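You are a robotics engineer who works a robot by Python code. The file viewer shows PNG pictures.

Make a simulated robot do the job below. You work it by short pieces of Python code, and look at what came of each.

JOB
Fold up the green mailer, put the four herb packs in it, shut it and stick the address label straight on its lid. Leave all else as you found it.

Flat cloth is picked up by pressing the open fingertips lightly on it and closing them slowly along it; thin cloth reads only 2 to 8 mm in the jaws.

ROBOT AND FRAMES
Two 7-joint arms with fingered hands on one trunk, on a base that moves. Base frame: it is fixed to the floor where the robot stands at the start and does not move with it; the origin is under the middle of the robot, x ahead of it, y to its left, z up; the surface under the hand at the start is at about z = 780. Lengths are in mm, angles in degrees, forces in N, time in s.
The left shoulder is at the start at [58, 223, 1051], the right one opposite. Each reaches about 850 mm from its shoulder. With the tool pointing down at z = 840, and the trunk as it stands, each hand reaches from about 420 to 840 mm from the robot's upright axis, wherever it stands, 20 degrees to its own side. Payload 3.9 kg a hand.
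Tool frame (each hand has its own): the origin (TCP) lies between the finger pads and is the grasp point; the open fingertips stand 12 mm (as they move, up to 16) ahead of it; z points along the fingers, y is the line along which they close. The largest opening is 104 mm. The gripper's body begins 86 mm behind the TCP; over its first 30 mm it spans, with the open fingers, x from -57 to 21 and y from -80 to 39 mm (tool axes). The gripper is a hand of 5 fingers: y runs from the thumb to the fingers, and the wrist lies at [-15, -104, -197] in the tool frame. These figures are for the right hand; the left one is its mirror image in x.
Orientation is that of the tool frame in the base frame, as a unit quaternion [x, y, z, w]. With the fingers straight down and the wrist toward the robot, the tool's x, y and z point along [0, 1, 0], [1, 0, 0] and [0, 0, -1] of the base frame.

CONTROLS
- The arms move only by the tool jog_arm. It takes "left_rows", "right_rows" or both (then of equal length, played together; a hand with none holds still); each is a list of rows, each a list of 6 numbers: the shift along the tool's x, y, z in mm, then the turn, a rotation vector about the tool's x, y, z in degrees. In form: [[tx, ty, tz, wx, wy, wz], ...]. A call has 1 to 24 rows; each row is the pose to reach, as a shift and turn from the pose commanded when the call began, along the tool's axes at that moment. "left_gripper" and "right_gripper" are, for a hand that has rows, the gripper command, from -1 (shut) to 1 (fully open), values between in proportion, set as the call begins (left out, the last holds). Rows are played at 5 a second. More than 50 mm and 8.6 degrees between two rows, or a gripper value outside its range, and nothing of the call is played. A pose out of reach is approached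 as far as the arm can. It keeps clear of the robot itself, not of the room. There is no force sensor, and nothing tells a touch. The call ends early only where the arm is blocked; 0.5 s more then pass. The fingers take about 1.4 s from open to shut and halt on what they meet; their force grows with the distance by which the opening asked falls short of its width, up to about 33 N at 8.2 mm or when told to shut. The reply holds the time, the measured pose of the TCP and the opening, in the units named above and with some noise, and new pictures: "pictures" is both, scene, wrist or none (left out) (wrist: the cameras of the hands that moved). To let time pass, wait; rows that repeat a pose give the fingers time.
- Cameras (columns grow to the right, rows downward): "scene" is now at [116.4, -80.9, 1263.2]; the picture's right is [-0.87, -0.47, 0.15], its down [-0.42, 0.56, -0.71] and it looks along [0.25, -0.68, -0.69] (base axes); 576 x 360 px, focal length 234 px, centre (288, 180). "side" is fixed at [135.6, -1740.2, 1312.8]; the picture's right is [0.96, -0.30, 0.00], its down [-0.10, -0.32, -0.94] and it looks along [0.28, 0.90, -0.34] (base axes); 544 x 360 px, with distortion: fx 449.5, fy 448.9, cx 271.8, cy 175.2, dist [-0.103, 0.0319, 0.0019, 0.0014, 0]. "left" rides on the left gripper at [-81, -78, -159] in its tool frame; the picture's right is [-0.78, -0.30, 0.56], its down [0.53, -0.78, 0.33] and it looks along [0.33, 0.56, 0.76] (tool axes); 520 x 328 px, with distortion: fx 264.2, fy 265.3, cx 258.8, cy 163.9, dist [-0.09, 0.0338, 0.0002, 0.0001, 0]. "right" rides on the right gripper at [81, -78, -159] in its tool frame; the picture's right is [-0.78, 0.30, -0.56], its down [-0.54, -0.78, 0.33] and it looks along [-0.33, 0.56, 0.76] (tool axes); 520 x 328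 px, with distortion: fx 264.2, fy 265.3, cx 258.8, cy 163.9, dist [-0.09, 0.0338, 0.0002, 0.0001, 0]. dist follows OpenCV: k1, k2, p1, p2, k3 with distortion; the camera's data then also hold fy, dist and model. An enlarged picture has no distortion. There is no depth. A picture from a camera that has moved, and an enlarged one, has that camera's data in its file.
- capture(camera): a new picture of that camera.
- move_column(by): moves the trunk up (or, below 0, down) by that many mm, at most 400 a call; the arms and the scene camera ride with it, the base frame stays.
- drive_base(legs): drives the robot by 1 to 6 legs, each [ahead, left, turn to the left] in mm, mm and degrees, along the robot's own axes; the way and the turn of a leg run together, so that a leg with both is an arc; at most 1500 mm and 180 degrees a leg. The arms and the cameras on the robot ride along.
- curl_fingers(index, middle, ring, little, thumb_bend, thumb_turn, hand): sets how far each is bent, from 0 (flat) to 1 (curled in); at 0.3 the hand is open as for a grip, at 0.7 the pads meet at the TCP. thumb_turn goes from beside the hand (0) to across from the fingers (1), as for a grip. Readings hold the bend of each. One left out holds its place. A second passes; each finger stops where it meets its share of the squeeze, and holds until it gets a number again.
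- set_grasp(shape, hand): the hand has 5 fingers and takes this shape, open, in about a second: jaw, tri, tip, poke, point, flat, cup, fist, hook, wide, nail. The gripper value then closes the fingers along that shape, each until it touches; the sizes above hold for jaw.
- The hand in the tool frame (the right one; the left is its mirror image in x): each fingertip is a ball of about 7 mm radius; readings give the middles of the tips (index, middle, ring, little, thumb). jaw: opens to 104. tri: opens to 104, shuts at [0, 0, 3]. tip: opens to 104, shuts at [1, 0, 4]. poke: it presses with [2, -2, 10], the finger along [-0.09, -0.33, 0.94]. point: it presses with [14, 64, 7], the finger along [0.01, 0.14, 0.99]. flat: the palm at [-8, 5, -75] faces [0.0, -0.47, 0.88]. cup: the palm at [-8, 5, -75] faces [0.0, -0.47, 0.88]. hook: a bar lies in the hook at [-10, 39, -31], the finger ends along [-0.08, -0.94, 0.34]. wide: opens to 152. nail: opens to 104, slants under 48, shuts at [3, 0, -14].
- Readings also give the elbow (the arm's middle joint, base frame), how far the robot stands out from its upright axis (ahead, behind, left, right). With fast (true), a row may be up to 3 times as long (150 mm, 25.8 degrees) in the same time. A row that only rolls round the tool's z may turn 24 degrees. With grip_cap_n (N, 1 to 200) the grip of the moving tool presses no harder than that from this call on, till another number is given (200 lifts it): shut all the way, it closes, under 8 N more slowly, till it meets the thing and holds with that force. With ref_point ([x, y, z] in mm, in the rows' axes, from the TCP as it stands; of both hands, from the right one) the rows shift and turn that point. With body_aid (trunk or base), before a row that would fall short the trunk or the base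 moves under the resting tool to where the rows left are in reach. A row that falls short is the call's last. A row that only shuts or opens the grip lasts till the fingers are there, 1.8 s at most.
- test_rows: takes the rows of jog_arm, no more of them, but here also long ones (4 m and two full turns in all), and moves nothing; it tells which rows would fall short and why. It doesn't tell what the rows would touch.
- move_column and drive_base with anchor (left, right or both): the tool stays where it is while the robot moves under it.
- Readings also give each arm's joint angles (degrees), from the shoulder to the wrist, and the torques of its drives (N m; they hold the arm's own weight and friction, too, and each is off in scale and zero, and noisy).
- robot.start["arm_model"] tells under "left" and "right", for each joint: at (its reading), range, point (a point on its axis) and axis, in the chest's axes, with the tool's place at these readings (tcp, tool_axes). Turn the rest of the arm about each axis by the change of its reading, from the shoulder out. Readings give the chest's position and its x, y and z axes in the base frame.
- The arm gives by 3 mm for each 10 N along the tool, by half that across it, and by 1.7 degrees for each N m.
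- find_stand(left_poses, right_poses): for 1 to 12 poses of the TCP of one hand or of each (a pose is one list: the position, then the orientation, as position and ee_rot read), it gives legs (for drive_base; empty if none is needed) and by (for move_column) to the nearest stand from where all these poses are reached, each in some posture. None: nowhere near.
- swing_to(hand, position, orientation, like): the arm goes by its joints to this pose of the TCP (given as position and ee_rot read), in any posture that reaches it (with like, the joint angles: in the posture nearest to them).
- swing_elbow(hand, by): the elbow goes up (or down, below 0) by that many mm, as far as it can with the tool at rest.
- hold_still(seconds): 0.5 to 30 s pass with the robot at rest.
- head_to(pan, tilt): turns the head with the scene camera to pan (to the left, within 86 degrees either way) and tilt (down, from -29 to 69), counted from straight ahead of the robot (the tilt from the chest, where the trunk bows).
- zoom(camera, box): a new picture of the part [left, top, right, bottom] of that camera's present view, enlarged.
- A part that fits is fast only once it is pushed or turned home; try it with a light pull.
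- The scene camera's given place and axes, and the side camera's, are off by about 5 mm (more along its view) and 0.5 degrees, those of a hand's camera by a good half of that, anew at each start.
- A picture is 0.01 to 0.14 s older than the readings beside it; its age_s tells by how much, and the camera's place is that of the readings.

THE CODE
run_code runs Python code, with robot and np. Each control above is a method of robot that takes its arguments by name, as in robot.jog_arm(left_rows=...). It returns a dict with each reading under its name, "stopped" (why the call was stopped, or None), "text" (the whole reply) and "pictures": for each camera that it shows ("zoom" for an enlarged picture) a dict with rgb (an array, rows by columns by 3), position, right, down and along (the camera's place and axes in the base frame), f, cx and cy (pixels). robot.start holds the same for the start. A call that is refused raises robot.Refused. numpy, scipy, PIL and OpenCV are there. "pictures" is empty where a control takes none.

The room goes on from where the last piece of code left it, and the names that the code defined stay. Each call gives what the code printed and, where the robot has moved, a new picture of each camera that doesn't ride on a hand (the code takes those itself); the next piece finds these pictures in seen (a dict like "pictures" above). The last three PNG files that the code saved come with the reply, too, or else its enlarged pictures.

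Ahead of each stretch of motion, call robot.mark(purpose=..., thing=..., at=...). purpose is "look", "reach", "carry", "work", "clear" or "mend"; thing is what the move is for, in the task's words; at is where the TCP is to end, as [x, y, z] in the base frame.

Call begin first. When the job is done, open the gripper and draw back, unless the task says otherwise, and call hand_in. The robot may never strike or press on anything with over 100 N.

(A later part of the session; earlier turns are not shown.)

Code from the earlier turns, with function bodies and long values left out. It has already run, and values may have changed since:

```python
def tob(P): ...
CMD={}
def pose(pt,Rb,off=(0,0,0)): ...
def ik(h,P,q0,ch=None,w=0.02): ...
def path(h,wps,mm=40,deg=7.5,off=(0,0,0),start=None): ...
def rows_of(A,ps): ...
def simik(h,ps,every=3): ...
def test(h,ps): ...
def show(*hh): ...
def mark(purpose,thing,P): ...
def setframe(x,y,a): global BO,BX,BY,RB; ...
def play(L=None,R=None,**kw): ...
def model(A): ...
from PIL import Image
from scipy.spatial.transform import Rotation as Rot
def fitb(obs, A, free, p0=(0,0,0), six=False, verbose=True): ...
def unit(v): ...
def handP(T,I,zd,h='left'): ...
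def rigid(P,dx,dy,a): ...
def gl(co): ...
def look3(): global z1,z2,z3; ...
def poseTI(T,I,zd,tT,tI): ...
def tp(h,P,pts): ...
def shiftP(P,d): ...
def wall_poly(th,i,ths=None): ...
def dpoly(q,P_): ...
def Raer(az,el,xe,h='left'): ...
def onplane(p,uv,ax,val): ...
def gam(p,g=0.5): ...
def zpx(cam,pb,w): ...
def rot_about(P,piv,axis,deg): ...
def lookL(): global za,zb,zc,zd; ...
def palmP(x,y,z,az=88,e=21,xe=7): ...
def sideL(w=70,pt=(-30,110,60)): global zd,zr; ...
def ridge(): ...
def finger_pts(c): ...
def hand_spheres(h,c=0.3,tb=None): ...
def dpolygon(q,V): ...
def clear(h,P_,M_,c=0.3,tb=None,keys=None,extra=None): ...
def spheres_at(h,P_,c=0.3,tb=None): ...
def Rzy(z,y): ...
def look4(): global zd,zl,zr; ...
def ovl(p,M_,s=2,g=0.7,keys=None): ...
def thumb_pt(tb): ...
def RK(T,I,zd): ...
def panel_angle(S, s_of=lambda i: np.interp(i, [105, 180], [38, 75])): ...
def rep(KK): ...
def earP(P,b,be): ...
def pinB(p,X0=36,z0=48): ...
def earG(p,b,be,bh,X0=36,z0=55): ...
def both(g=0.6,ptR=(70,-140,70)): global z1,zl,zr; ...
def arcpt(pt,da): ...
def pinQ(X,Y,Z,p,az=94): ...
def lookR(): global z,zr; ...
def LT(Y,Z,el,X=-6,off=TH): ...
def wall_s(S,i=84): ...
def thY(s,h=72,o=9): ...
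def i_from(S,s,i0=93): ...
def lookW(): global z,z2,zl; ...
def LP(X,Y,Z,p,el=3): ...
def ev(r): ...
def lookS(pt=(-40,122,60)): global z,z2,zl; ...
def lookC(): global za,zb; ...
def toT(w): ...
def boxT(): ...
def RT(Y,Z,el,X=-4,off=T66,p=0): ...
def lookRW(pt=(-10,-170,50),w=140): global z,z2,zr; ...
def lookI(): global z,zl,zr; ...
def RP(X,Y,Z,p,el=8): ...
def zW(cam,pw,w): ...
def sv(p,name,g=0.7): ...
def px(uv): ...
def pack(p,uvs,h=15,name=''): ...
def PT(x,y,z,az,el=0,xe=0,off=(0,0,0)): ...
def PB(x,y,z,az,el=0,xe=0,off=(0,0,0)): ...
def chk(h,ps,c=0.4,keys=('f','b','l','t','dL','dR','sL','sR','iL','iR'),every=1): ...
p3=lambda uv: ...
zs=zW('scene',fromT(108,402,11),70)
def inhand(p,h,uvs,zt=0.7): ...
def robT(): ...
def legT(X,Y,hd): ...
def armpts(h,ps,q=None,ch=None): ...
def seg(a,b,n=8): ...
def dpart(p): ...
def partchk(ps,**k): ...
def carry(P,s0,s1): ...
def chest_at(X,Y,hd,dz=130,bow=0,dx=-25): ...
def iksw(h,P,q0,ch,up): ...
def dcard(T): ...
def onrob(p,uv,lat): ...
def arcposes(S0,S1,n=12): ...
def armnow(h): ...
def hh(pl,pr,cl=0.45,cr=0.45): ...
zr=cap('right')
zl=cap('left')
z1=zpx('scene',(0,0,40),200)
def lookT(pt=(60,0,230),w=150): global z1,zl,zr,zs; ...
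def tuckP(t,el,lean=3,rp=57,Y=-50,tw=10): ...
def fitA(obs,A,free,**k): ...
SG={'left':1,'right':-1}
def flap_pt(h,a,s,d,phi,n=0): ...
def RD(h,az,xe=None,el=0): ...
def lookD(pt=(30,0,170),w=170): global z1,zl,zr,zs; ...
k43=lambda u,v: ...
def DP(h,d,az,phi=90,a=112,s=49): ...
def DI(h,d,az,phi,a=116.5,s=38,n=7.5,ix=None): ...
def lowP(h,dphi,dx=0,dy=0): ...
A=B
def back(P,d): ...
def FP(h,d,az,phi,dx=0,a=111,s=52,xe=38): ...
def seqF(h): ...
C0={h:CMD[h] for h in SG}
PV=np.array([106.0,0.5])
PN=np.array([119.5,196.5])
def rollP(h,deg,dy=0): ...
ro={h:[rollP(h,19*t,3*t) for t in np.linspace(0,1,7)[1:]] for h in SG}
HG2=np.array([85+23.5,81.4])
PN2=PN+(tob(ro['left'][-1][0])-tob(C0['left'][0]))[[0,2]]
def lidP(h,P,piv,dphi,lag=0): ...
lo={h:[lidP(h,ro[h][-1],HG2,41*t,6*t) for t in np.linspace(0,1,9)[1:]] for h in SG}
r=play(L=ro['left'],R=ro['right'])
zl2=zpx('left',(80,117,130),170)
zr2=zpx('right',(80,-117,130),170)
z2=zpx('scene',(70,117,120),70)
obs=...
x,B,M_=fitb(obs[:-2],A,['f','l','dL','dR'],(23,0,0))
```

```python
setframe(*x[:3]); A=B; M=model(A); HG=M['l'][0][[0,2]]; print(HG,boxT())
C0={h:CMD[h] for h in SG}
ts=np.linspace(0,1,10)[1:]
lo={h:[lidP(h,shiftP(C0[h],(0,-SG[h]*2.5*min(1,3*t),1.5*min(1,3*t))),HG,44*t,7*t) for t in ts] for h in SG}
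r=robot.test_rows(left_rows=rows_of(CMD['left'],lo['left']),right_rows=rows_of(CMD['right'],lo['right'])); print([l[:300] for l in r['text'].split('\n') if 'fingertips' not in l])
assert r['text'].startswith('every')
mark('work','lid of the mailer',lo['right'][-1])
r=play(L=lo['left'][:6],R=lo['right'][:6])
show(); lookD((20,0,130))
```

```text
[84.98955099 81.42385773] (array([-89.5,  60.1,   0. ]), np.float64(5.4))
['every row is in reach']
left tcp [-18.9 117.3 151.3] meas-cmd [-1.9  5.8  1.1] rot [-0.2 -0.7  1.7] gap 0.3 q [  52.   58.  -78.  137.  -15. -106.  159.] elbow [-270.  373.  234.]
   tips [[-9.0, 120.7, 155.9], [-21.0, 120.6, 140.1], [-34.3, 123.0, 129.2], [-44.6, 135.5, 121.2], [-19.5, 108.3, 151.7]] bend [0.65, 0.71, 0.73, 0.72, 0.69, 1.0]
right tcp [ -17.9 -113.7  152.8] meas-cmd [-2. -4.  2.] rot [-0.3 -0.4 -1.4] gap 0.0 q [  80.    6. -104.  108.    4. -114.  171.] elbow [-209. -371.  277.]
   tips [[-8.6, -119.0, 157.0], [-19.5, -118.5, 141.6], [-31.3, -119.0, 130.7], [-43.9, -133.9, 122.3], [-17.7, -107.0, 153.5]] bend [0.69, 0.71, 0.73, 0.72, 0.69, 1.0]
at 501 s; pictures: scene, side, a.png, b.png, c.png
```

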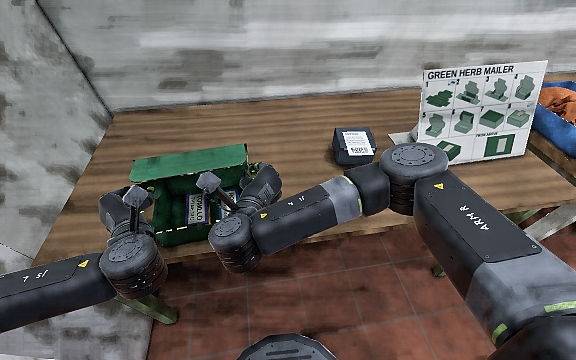

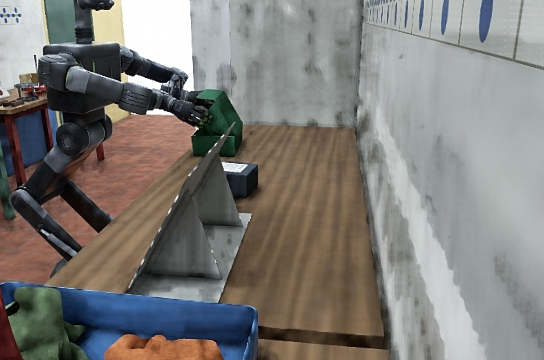

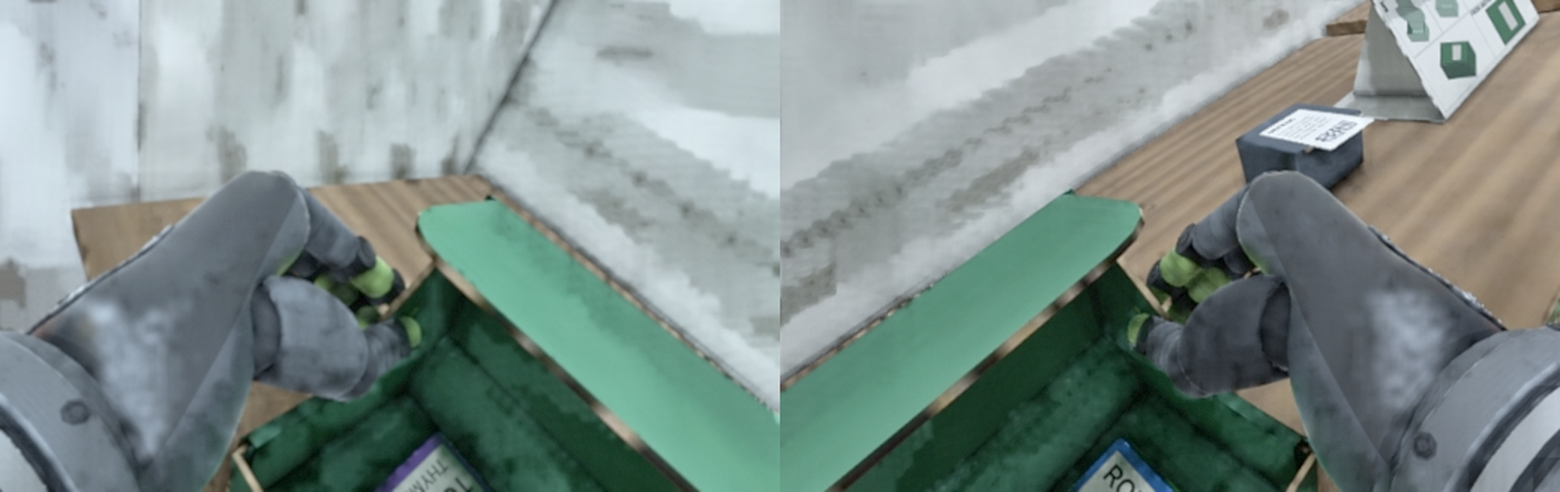

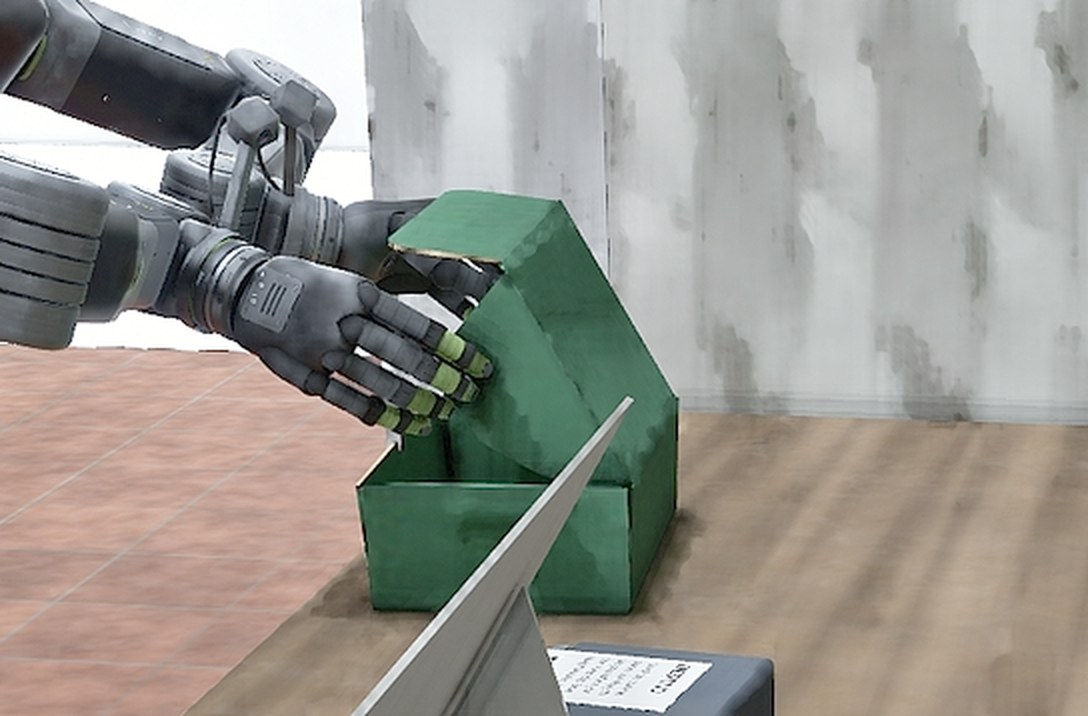

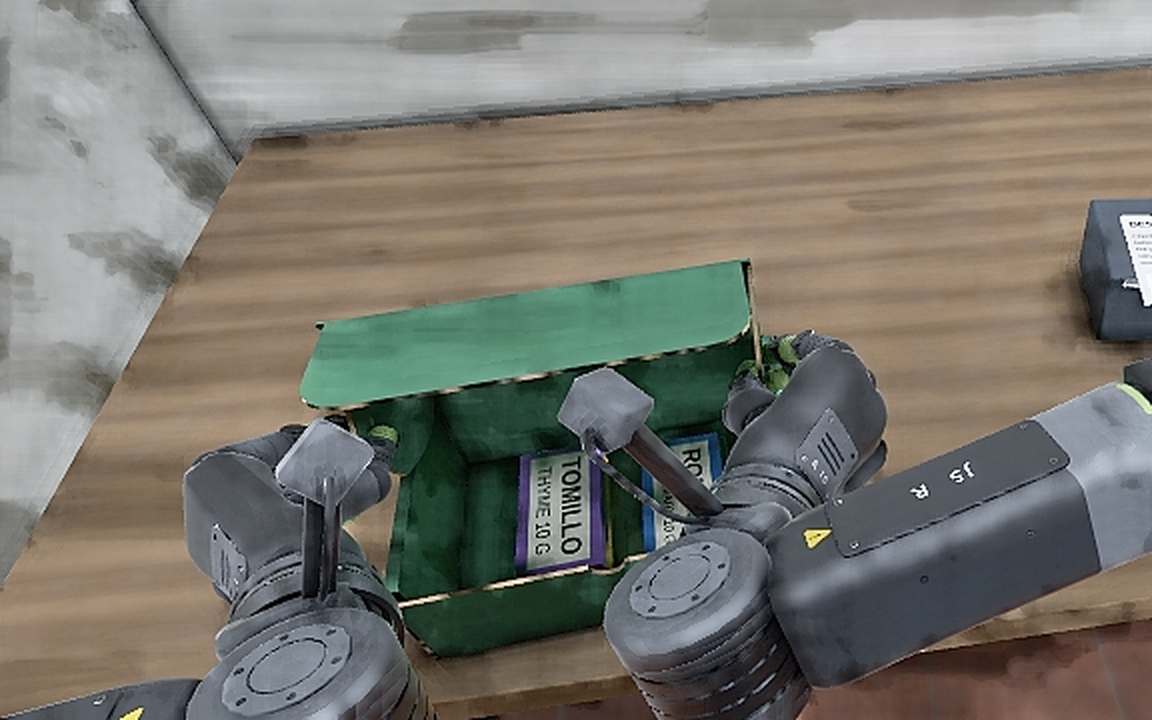

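```python
r=play(L=lo['left'][6:],R=lo['right'][6:])
show(); lookD((20,0,110),140)
```

```text
left tcp [-33.6 117.2 125.4] meas-cmd [-2.5  5.7  3.2] rot [-0.4 -0.9  1.2] gap 0.3 q [  34.   56.  -75.  131.  -41. -102.  164.] elbow [-308.  369.  189.]
   tips [[-24.9, 120.5, 132.0], [-33.1, 120.6, 114.0], [-43.8, 123.0, 100.4], [-52.0, 135.7, 90.5], [-33.8, 108.7, 123.6]] bend [0.65, 0.71, 0.73, 0.72, 0.69, 1.0]
right tcp [ -32.  -112.5  125.3] meas-cmd [-1.9 -2.8  2.2] rot [-0.4 -0.6 -1.7] gap 0.0 q [  68.    6. -107.  104.  -20. -116.  170.] elbow [-236. -370.  212.]
   tips [[-23.7, -117.7, 131.9], [-29.2, -117.9, 115.0], [-40.3, -117.9, 100.8], [-50.8, -132.8, 90.0], [-32.1, -104.3, 124.5]] bend [0.68, 0.71, 0.73, 0.72, 0.69, 1.0]
at 502 s; pictures: scene, side, a.png, b.png, c.png
```

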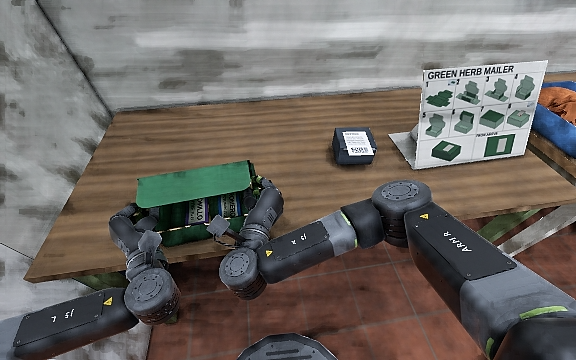

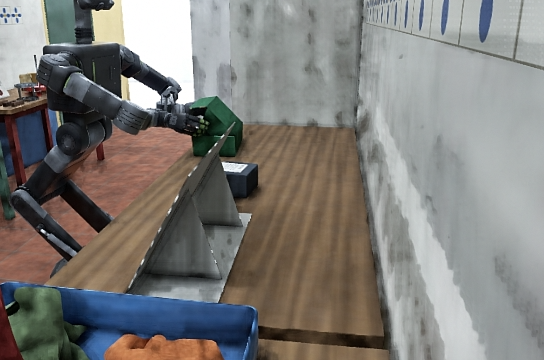

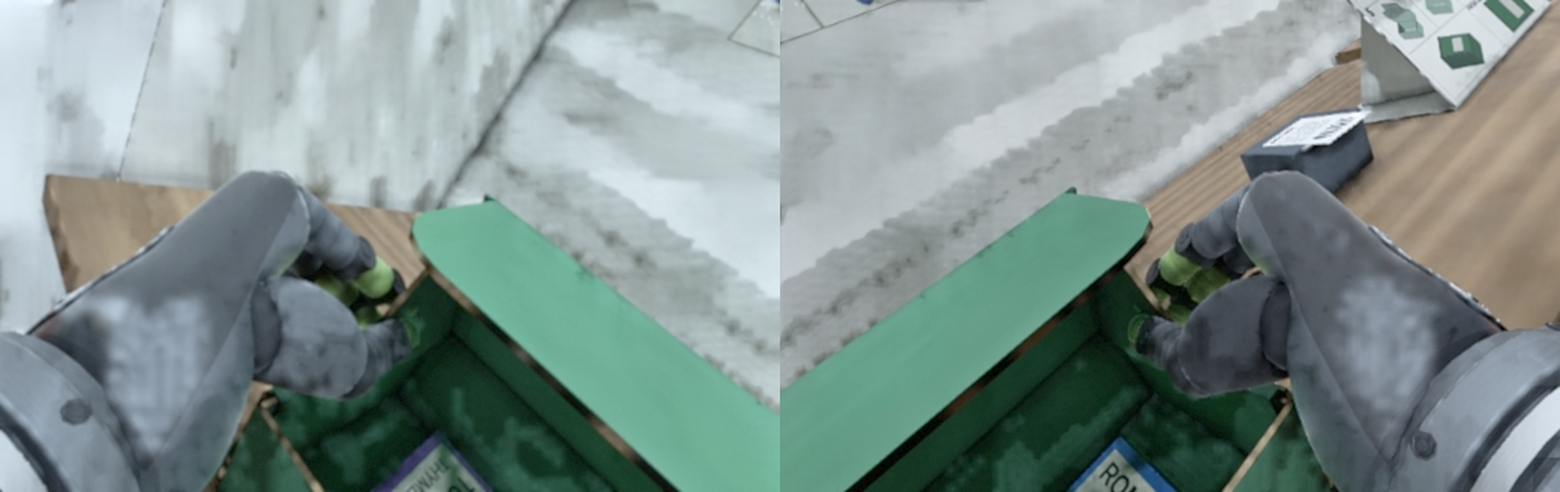

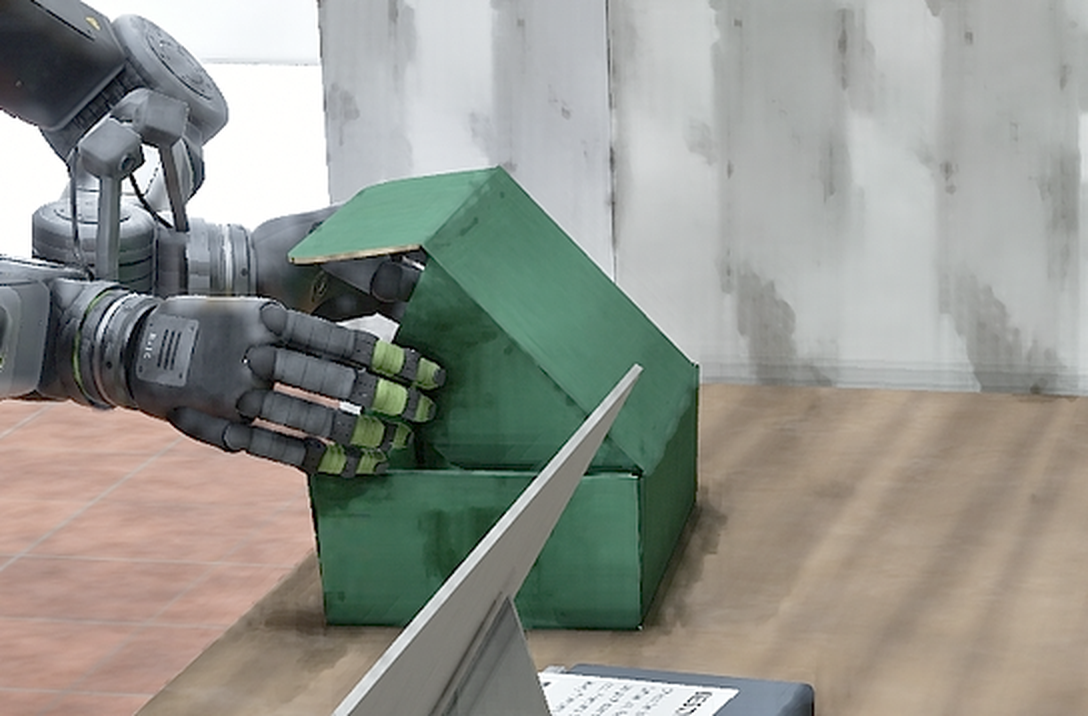

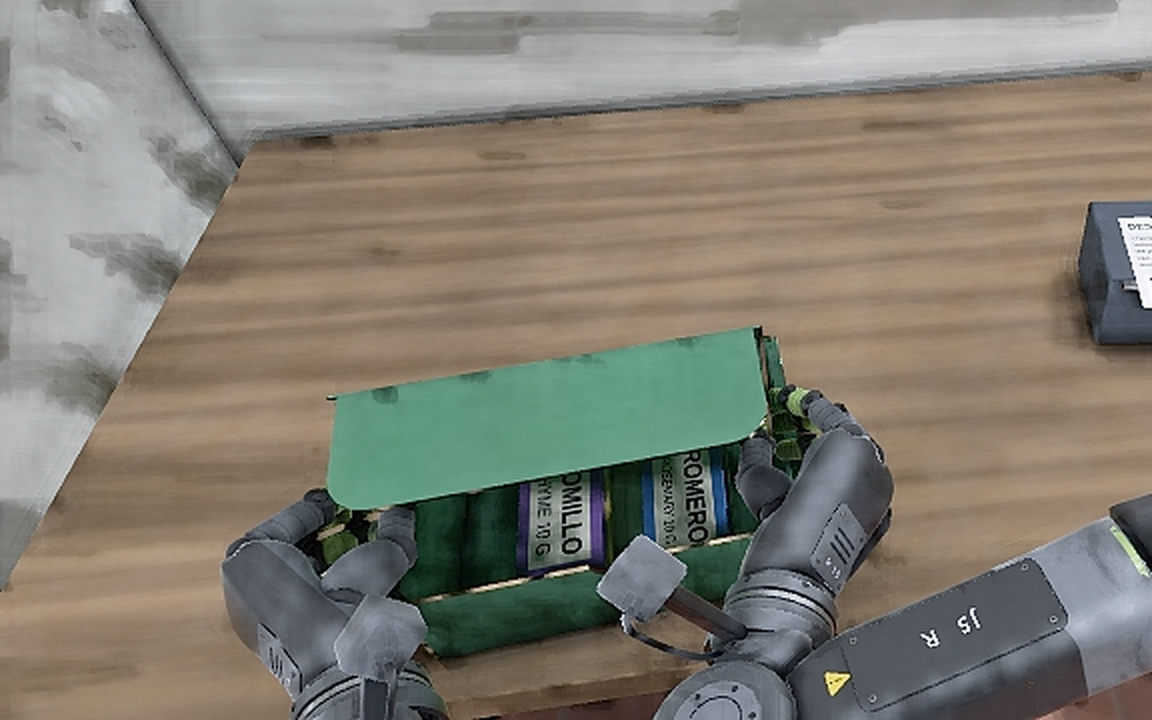

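```python
A.update(dL=92,dR=94,l=47,t=56)
obs=[(z1,'f',3,(437,657)),(z1,'l',1,(762,328)),(z1,'l',2,(327,398)),(zs,'sR',0,(327,625)),(zs,'sR',1,(640,628)),(zs,'sR',2,(640,475)),(zs,'l',1,(423,249)),(zs,'l',2,(501,166)),(zs,'b',2,(697,364)),(zs,'t',3,(290,258)),
 (zl,'l',2,k43(487,197)),(zr,'l',1,k43(291,190)),(zl,'f',2,k43(264,403)),(zr,'f',1,k43(509,395))]
x,B,M_=fitb(obs,A,['f','b','l','t'],(0,0,0))
Image.fromarray(ovl(zs,M_,keys=['base','f','b','l','t','sL','sR','dL','dR'])).save('a.png')
Image.fromarray(ovl(z1,M_,keys=['base','f','b','l','t','sL','sR','dL','dR'])).save('c.png')
```

```text
pose [0.6 0.4 0.2] {'f': np.float64(86.5), 'b': np.float64(87.6), 'l': np.float64(45.4), 't': np.float64(55.7)}
res [[4.5, -0.4], [-2.1, -1.7], [1.1, -0.8], [-0.6, -1.1], [1.2, -0.3], [-1.1, 0.2], [0.4, -1.1], [-0.7, 0.4], [-0.6, 0.9], [-0.7, 0.1], [-0.5, 0.1], [1.4, 1.7], [-0.5, -0.6], [-1.0, 2.2]]
at 502 s; pictures: a.png, c.png
```

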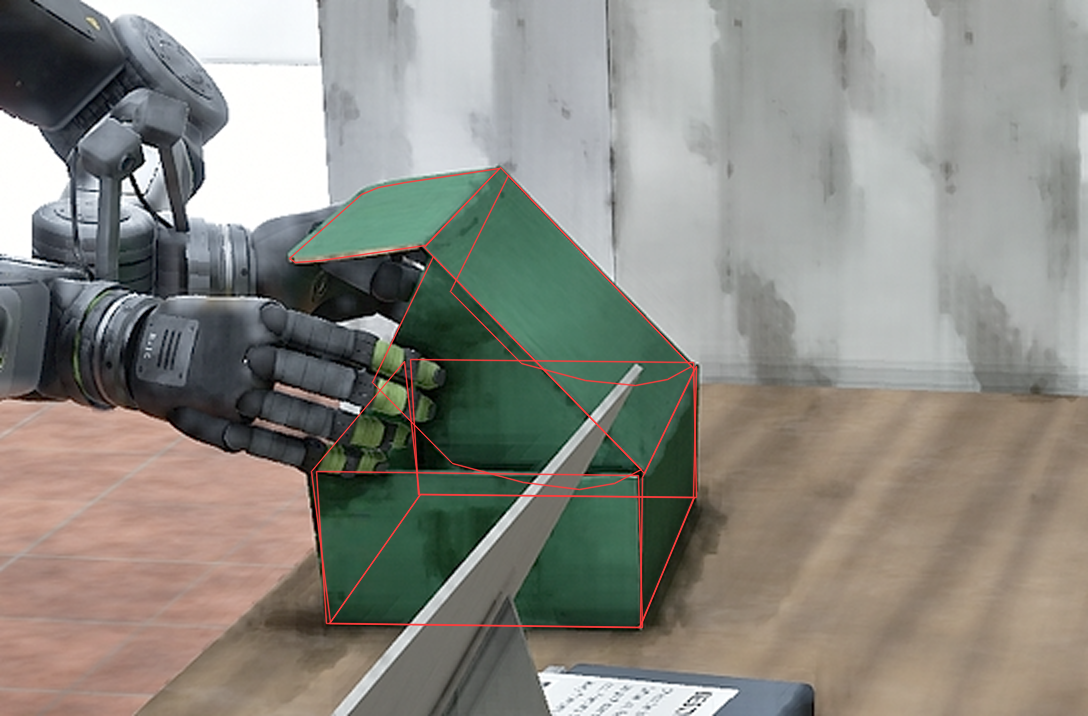

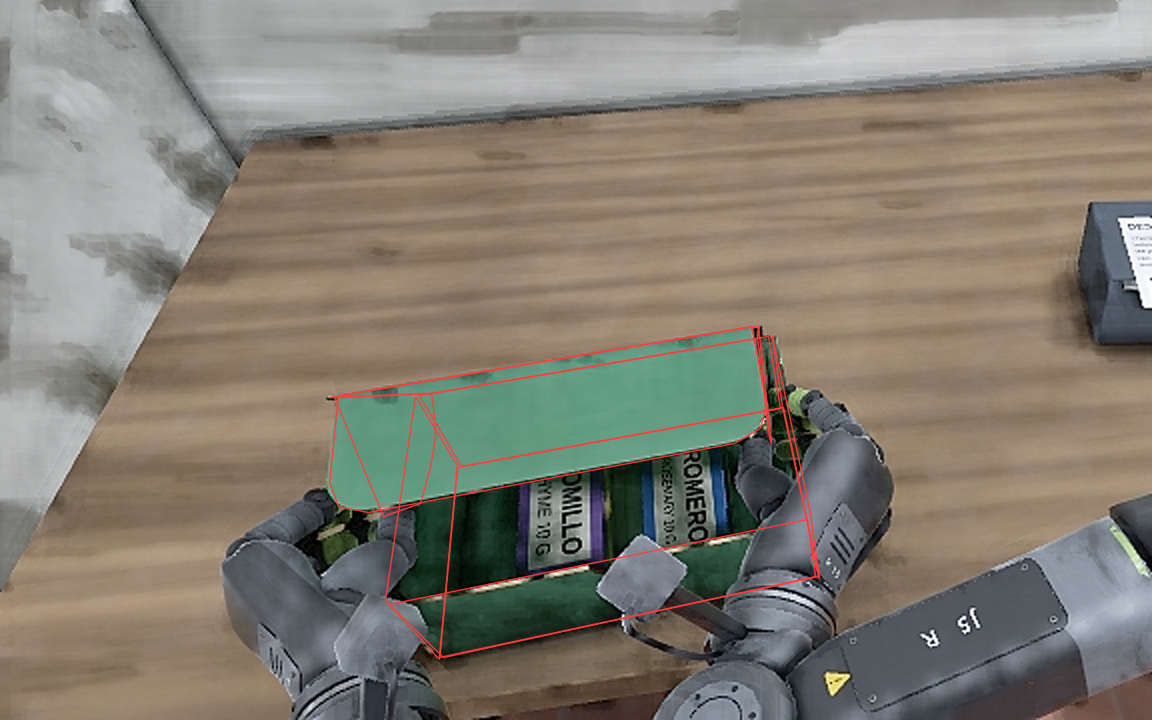

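```python
setframe(*x[:3]); A=B; M=model(A); HG=M['l'][0][[0,2]]; PHI=180-A['b']-A['l']; print(HG,PHI)
def lid_uw(u,w,phi):
    ph=np.radians(phi); return HG+u*np.array([-np.cos(ph),np.sin(ph)])+w*np.array([-np.sin(ph),-np.cos(ph)])
THB=np.array([0,-32,3.0]); GAP=62.0
def CG(phi,t,r=42,Y=0,fw=-9.5,tw=8,nn=7.5):
    tt=np.radians(t); Tu=159+r*np.cos(tt)+nn*np.sin(tt); Tw=r*np.sin(tt)-nn*np.cos(tt)
    Fu=Tu-np.sqrt(GAP**2-(Tw-fw)**2); T=lid_uw(Tu,Tw,phi); F=lid_uw(Fu,fw,phi); v=F-T; el=np.degrees(np.arctan2(v[1],v[0]))+1
    return pose((T[0],Y,T[1]),Raer(0,el,0)@Rot.from_euler('y',tw,degrees=True).as_matrix(),THB)
PR0=CMD['right']; PL0=CMD['left']
def rotz(P,deg,d=(0,0,0)): return shiftP(rot_about(P,tob(P[0]),(0,0,1),deg),d)
CG0=CG(PHI,56,fw=-10)
W=[shiftP(PR0,(0,-4,2)),rotz(PR0,14,(-22,-10,6)),rotz(PR0,32,(-62,-35,12)),pose((-85,-170,190),RD('right',12,50)),shiftP(CG(PHI,56,tw=20),(-10,-85,45)),shiftP(CG0,(0,-10,22)),CG0]
pr=[W[0]]+path('right',W,mm=35,deg=8)
chk('right',pr,0.51); simik('right',pr,3); print(hh([PL0],pr,0.7,0.51)); r=test('right',pr)
for ph,t in [(47,70),(45,85),(40,100),(32,104),(22,104),(15,100)]:
    P=CG(ph,t); B=dict(A); B.update(l=180-A['b']-ph,t=t); Mt=model(B); q,e,_=ik('right',P,[90,10,-85,100,20,-80,85])
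    print(ph,t,tob(P[0]).round(),q.round(),round(e),'tip',Mt['t'][3][[0,2]].round(),clear('right',P,Mt,0.51,keys=['f','l','t']))
```

```text
[84.84660389 81.42997086] 46.94828504908377
13 [ -69. -136.  211.] {'l': (15, 5), 'Z': (185, 17)}
14 [ -61. -120.  222.] {'l': (10, 11), 't': (13, 11), 'Z': (197, 17)}
15 [ -52. -103.  232.] {'l': (14, 17), 'Z': (210, 17)}
20 [-34.  -0. 199.] {'l': (2, 11), 't': (-1, 24), 'Z': (183, 11)}
0 [  68.    7. -107.  106.  -20. -113.  171.] 0.0 elbow [-237. -374.  213.] wrist [-251.  -78.  146.]
3 [  71.   17. -112.  117.  -24. -102.  172.] 0.0 elbow [-247. -429.  233.] wrist [-275. -139.  150.]
6 [  72.   35. -115.  128.  -36.  -79.  172.] 0.0 elbow [-298. -519.  252.] wrist [-298. -231.  156.]
9 [  94.   45. -116.  133.   -7.  -53.  163.] 0.0 elbow [-316. -560.  353.] wrist [-258. -282.  248.]
12 [ 122.   37. -129.  126.   28.  -31.  148.] 0.0 elbow [-310. -524.  481.] wrist [-203. -282.  333.]
15 [ 142.   10. -137.  111.   83.  -19.  110.] 0.0 elbow [-304. -384.  592.] wrist [-148. -199.  410.]
18 [ 136.   -3. -127.   95.  102.  -38.   89.] 0.0 elbow [-273. -311.  573.] wrist [-124.  -91.  427.]
20 [ 133.  -12. -127.   88.  102.  -40.   90.] 0.0 elbow [-261. -264.  554.] wrist [-121.  -43.  400.]
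[50, 50, 75, 101, 130, 159, 182, 185, 186, 189, 192, 196, 183, 172, 162, 153, 147, 131, 116, 104, 98]
right every row is in reach
right fingertips at the last pose, as now bent (base frame): [[441.0, 80.0, 975.0], [430.0, 66.0, 973.0], [417.0, 53.0, 977.0], [418.0, 35.0, 984.0], [425.0, 82.0, 977.0]]
47 70 [-33.  -0. 193.] [ 86.  -0. -78.  94.  45. -89.  82.] 0 tip [-94. 168.] {'l': (2, 11), 't': (-1, 24), 'Z': (181, 11)}
45 85 [-34.  -0. 182.] [ 84.   1. -83. 100.  35. -88.  88.] 0 tip [-86. 145.] {'l': (2, 11), 't': (-1, 24), 'Z': (165, 24)}
40 100 [-35.  -0. 164.] [ 82.   2. -87. 103.  24. -88.  92.] 0 tip [-75. 118.] {'l': (2, 11), 't': (-1, 24), 'Z': (144, 24)}
32 104 [-43.  -0. 145.] [ 79.   2. -93. 107.  11. -89.  97.] 0 tip [-73.  93.] {'l': (2, 11), 't': (-1, 24), 'Z': (121, 24)}
22 104 [-52.  -0. 122.] [  74.    1. -101.  108.   -5.  -92.  102.] 0 tip [-73.  66.] {'f': (11, 24), 'l': (2, 11), 't': (-1, 24), 'Z': (93, 24)}
15 100 [-59.  -0. 105.] [  71.    0. -107.  106.  -16.  -94.  106.] 0 tip [-75.  47.] {'f': (-3, 24), 'l': (2, 11), 't': (-1, 24), 'Z': (74, 24)}
at 502 s; pictures: scene, side
```

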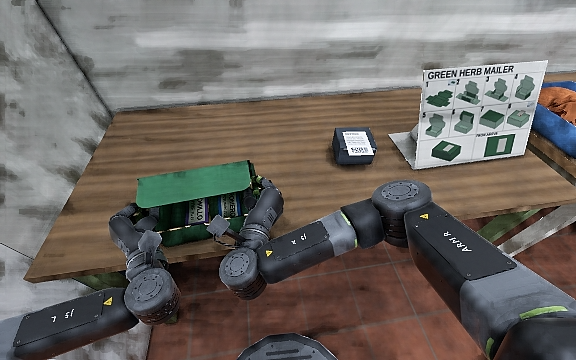

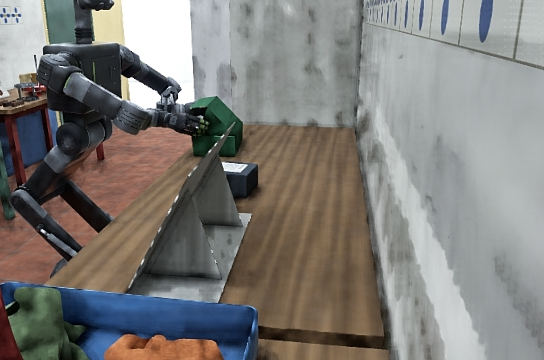

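```python
Rt=lambda az,el,tw: Raer(az,el,0)@Rot.from_euler('y',tw,degrees=True).as_matrix()
W=[shiftP(PR0,(0,-4,2)),rotz(PR0,14,(-22,-10,6)),rotz(PR0,32,(-62,-35,12)),pose((-88,-172,185),Rt(0,38,30)),pose((-60,-95,240),Rt(0,18,12)),shiftP(CG0,(0,-10,24)),CG0]
pr=[W[0]]+path('right',W,mm=35,deg=8)
chk('right',pr,0.51); simik('right',pr,3); print(hh([PL0],pr,0.7,0.51)); r=test('right',pr)
if r['text'].startswith('every'):
    mark('clear','right dust flap',W[2])
    r=play(L=[shiftP(PL0,(0,3,0)),shiftP(PL0,(0,7,0))],R=pr[:7],rg=-0.06)
    show(); lookD((20,0,110),140)
```

```text
20 [-34.  -0. 199.] {'l': (2, 11), 't': (-1, 24), 'Z': (183, 11)}
0 [  68.    7. -107.  106.  -20. -113.  171.] 0.0 elbow [-237. -374.  213.] wrist [-251.  -78.  146.]
3 [  71.   17. -112.  117.  -24. -102.  172.] 0.0 elbow [-247. -429.  233.] wrist [-275. -139.  150.]
6 [  72.   35. -115.  128.  -36.  -79.  172.] 0.0 elbow [-298. -519.  252.] wrist [-298. -231.  156.]
9 [  86.   40. -120.  133.  -30.  -71.  155.] 0.0 elbow [-299. -541.  317.] wrist [-285. -262.  200.]
12 [ 102.   42. -126.  136.  -21.  -61.  138.] 0.0 elbow [-307. -551.  387.] wrist [-271. -284.  249.]
15 [ 121.   22. -117.  128.   30.  -63.  126.] 0.0 elbow [-263. -454.  494.] wrist [-235. -186.  356.]
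18 [ 121.    6. -109.  101.   72.  -60.   99.] 0.0 elbow [-235. -364.  507.] wrist [-156.  -86.  416.]
20 [ 116.   -2. -107.   88.   80.  -62.   91.] 0.0 elbow [-216. -320.  477.] wrist [-121.  -43.  400.]
[50, 50, 75, 101, 130, 159, 182, 187, 189, 189, 191, 193, 195, 168, 147, 133, 129, 123, 111, 104, 98]
right every row is in reach
right fingertips at the last pose, as now bent (base frame): [[441.0, 80.0, 975.0], [430.0, 66.0, 973.0], [417.0, 53.0, 977.0], [418.0, 35.0, 984.0], [425.0, 82.0, 977.0]]
left tcp [-31.3 119.1 124. ] meas-cmd [-0.2  0.8  1.8] rot [-0.5 -0.6  0.4] gap 0.3 q [ 31.  56. -70. 131. -42. -99. 163.] elbow [-318.  378.  182.]
   tips [[-23.9, 119.9, 129.6], [-29.3, 122.2, 112.7], [-41.6, 125.1, 99.1], [-49.6, 137.8, 89.2], [-31.2, 110.1, 120.7]] bend [0.68, 0.71, 0.73, 0.72, 0.68, 1.0]
right tcp [ -94.5 -143.5  135.3] meas-cmd [-1.4  1.4  0.2] rot [-0.2  0.4 -0.2] gap 48.8 q [  61.   38. -102.  129.  -37.  -74.  162.] elbow [-330. -528.  207.]
   tips [[-67.1, -156.7, 148.0], [-67.1, -163.3, 132.3], [-69.3, -173.8, 118.5], [-76.8, -189.2, 108.6], [-118.0, -122.6, 125.4]] bend [0.51, 0.51, 0.51, 0.51, 0.51, 1.0]
at 505 s; pictures: scene, side, a.png, b.png, c.png
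```

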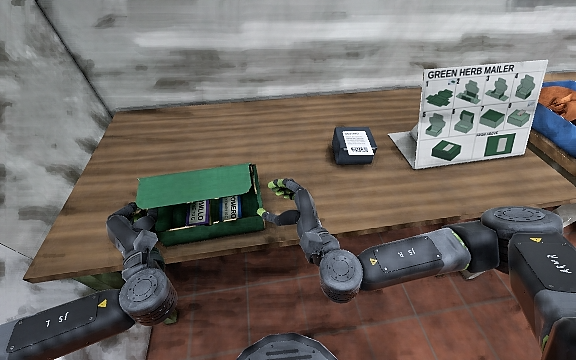

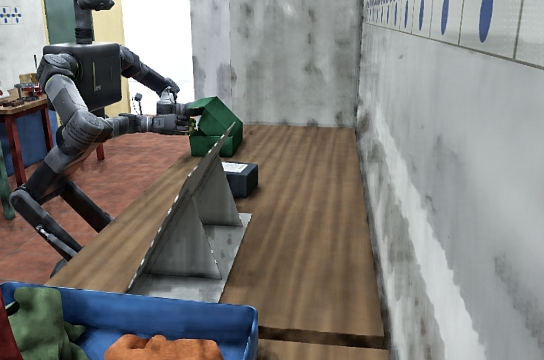

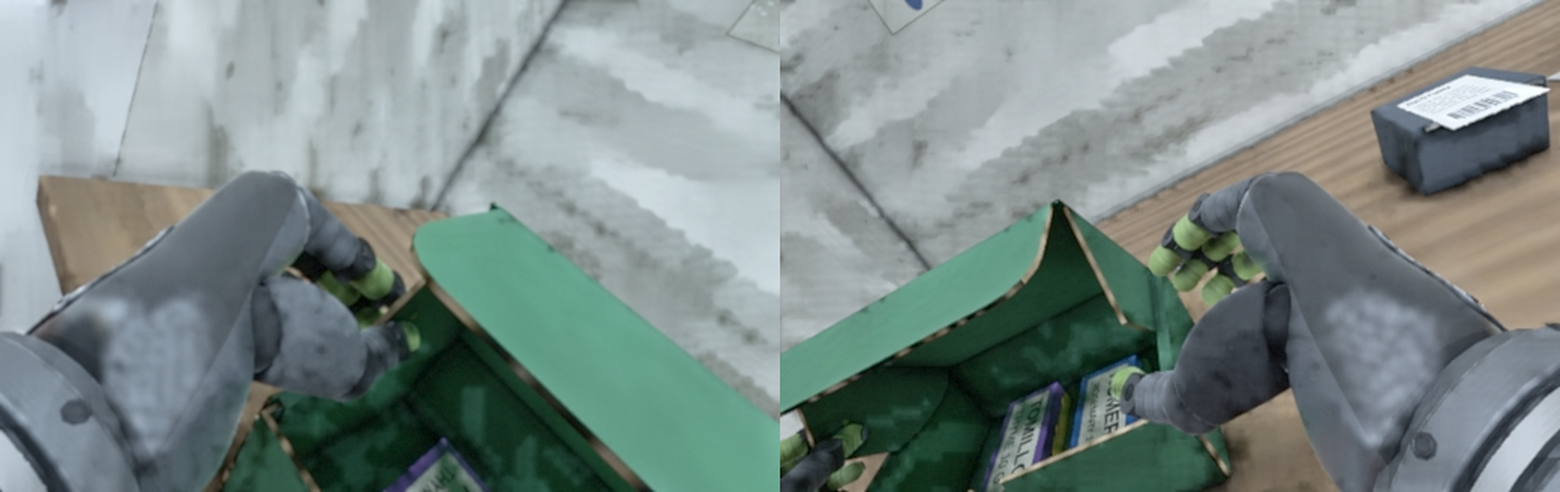

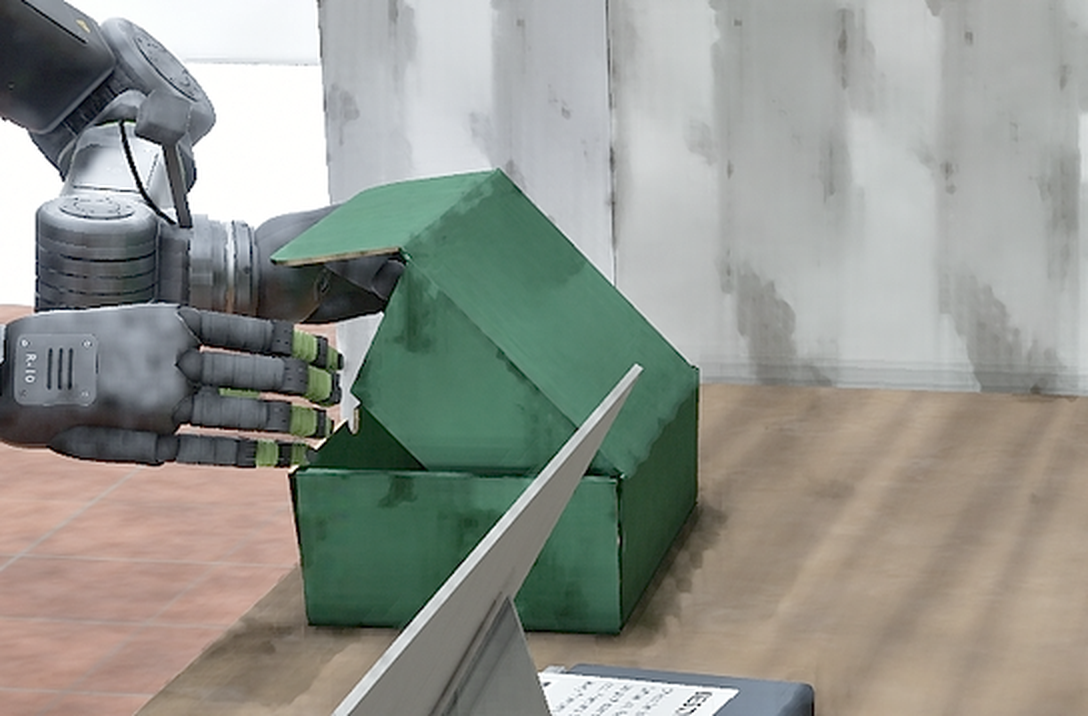

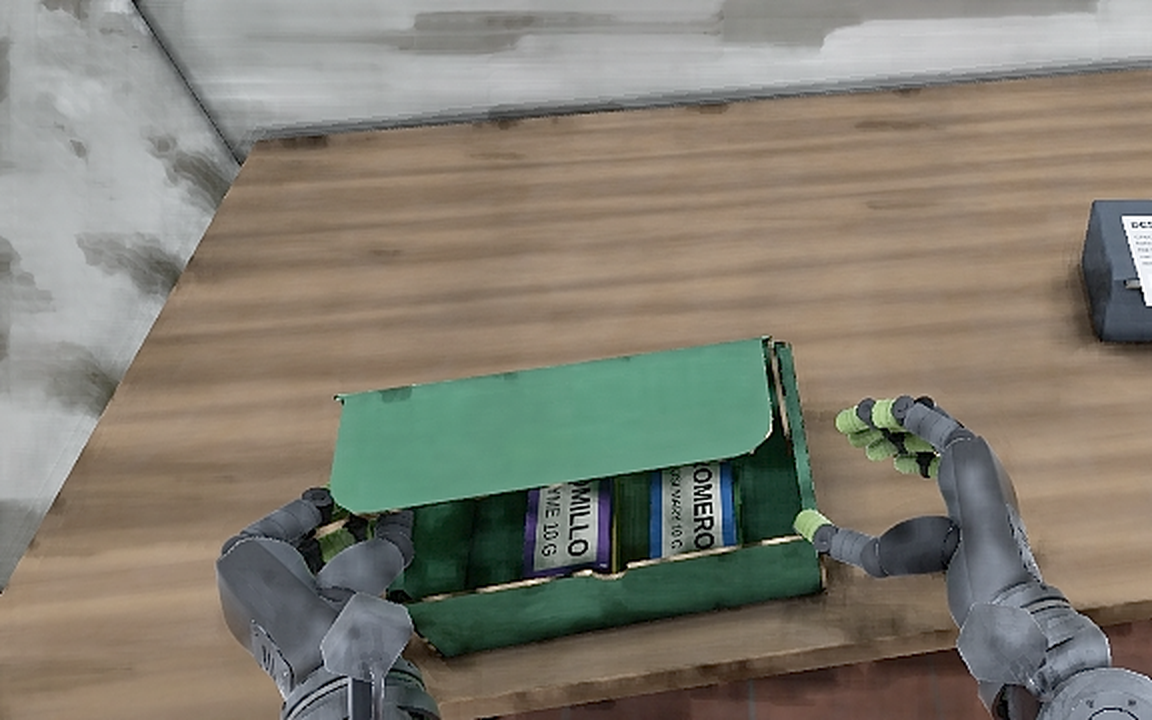

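```python
import inspect
lookD((0,0,110),220)
M=model(A)
for k in M: print(k,np.round(M[k]).tolist())
Image.fromarray(ovl(zs,M)).save('b.png'); Image.fromarray(ovl(z1,M)).save('c.png')
show('left','right')
```

```text
base [[-82.0, -128.0, 2.0], [82.0, -128.0, 2.0], [82.0, 128.0, 2.0], [-82.0, 128.0, 2.0]]
f [[-82.0, -126.0, 2.0], [-86.0, -126.0, 82.0], [-86.0, 126.0, 82.0], [-82.0, 126.0, 2.0]]
b [[82.0, -126.0, 2.0], [85.0, -126.0, 81.0], [85.0, 126.0, 81.0], [82.0, 126.0, 2.0]]
l [[85.0, -117.0, 81.0], [-24.0, -117.0, 198.0], [-24.0, 117.0, 198.0], [85.0, 117.0, 81.0]]
t [[-24.0, -112.0, 198.0], [-78.0, -112.0, 189.0], [-92.0, -107.0, 187.0], [-99.0, -92.0, 186.0], [-99.0, 92.0, 186.0], [-92.0, 107.0, 187.0], [-78.0, 112.0, 189.0], [-24.0, 112.0, 198.0]]
efL [[-82.0, 126.0, 5.0], [-9.0, 126.0, 9.0], [-6.0, 126.0, 14.0], [-9.0, 126.0, 68.0], [-35.0, 126.0, 79.0], [-86.0, 126.0, 80.0]]
ebL [[82.0, 126.0, 5.0], [9.0, 126.0, 8.0], [5.0, 126.0, 12.0], [8.0, 126.0, 67.0], [33.0, 126.0, 78.0], [85.0, 126.0, 80.0]]
dL [[83.0, 117.0, 83.0], [69.0, 116.0, 75.0], [50.0, 116.0, 72.0], [21.0, 115.0, 75.0], [-15.0, 115.0, 84.0], [-55.0, 115.0, 127.0], [-19.0, 117.0, 193.0]]
sL [[-83.0, 128.0, 2.0], [83.0, 128.0, 2.0], [83.0, 128.0, 83.0], [-83.0, 128.0, 83.0]]
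iL [[-79.0, 121.0, 83.0], [79.0, 121.0, 83.0], [76.0, 121.0, 4.0], [58.0, 121.0, 4.0], [56.0, 121.0, 1.0], [30.0, 121.0, 1.0], [28.0, 121.0, 4.0], [-28.0, 121.0, 4.0], [-30.0, 121.0, 1.0], [-56.0, 121.0, 1.0], [-58.0, 121.0, 4.0], [-76.0, 121.0, 4.0]]
efR [[-82.0, -126.0, 5.0], [-9.0, -126.0, 9.0], [-6.0, -126.0, 14.0], [-9.0, -126.0, 68.0], [-35.0, -126.0, 79.0], [-86.0, -126.0, 80.0]]
ebR [[82.0, -126.0, 5.0], [9.0, -126.0, 8.0], [5.0, -126.0, 12.0], [8.0, -126.0, 67.0], [33.0, -126.0, 78.0], [85.0, -126.0, 80.0]]
dR [[83.0, -117.0, 83.0], [69.0, -116.0, 75.0], [50.0, -115.0, 72.0], [21.0, -113.0, 75.0], [-15.0, -112.0, 84.0], [-55.0, -112.0, 127.0], [-19.0, -117.0, 193.0]]
sR [[-83.0, -128.0, 2.0], [83.0, -128.0, 2.0], [83.0, -128.0, 83.0], [-83.0, -128.0, 83.0]]
iR [[-79.0, -121.0, 83.0], [79.0, -121.0, 83.0], [76.0, -121.0, 4.0], [58.0, -121.0, 4.0], [56.0, -121.0, 1.0], [30.0, -121.0, 1.0], [28.0, -121.0, 4.0], [-28.0, -121.0, 4.0], [-30.0, -121.0, 1.0], [-56.0, -121.0, 1.0], [-58.0, -121.0, 4.0], [-76.0, -121.0, 4.0]]
slot [[60.0, 122.0, 3.0], [43.0, 122.0, 3.0], [27.0, 122.0, 3.0], [-27.0, 122.0, 3.0], [-43.0, 122.0, 3.0], [-60.0, 122.0, 3.0], [60.0, -122.0, 3.0], [43.0, -122.0, 3.0], [27.0, -122.0, 3.0], [-27.0, -122.0, 3.0], [-43.0, -122.0, 3.0], [-60.0, -122.0, 3.0]]
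left tcp [-31.3 119.1 124. ] meas-cmd [-0.2  0.8  1.8] rot [-0.5 -0.6  0.4] gap 0.3 q [ 31.  56. -70. 131. -42. -99. 163.] elbow [-318.  378.  182.]
   tips [[-23.9, 119.9, 129.6], [-29.3, 122.2, 112.7], [-41.6, 125.1, 99.1], [-49.6, 137.8, 89.2], [-31.2, 110.1, 120.7]] bend [0.68, 0.71, 0.73, 0.72, 0.68, 1.0]
right tcp [ -94.5 -143.5  135.3] meas-cmd [-1.4  1.4  0.2] rot [-0.2  0.4 -0.2] gap 48.8 q [  61.   38. -102.  129.  -37.  -74.  162.] elbow [-330. -528.  207.]
   tips [[-67.1, -156.7, 148.0], [-67.1, -163.3, 132.3], [-69.3, -173.8, 118.5], [-76.8, -189.2, 108.6], [-118.0, -122.6, 125.4]] bend [0.51, 0.51, 0.51, 0.51, 0.51, 1.0]
at 505 s; pictures: a.png, b.png, c.png
```

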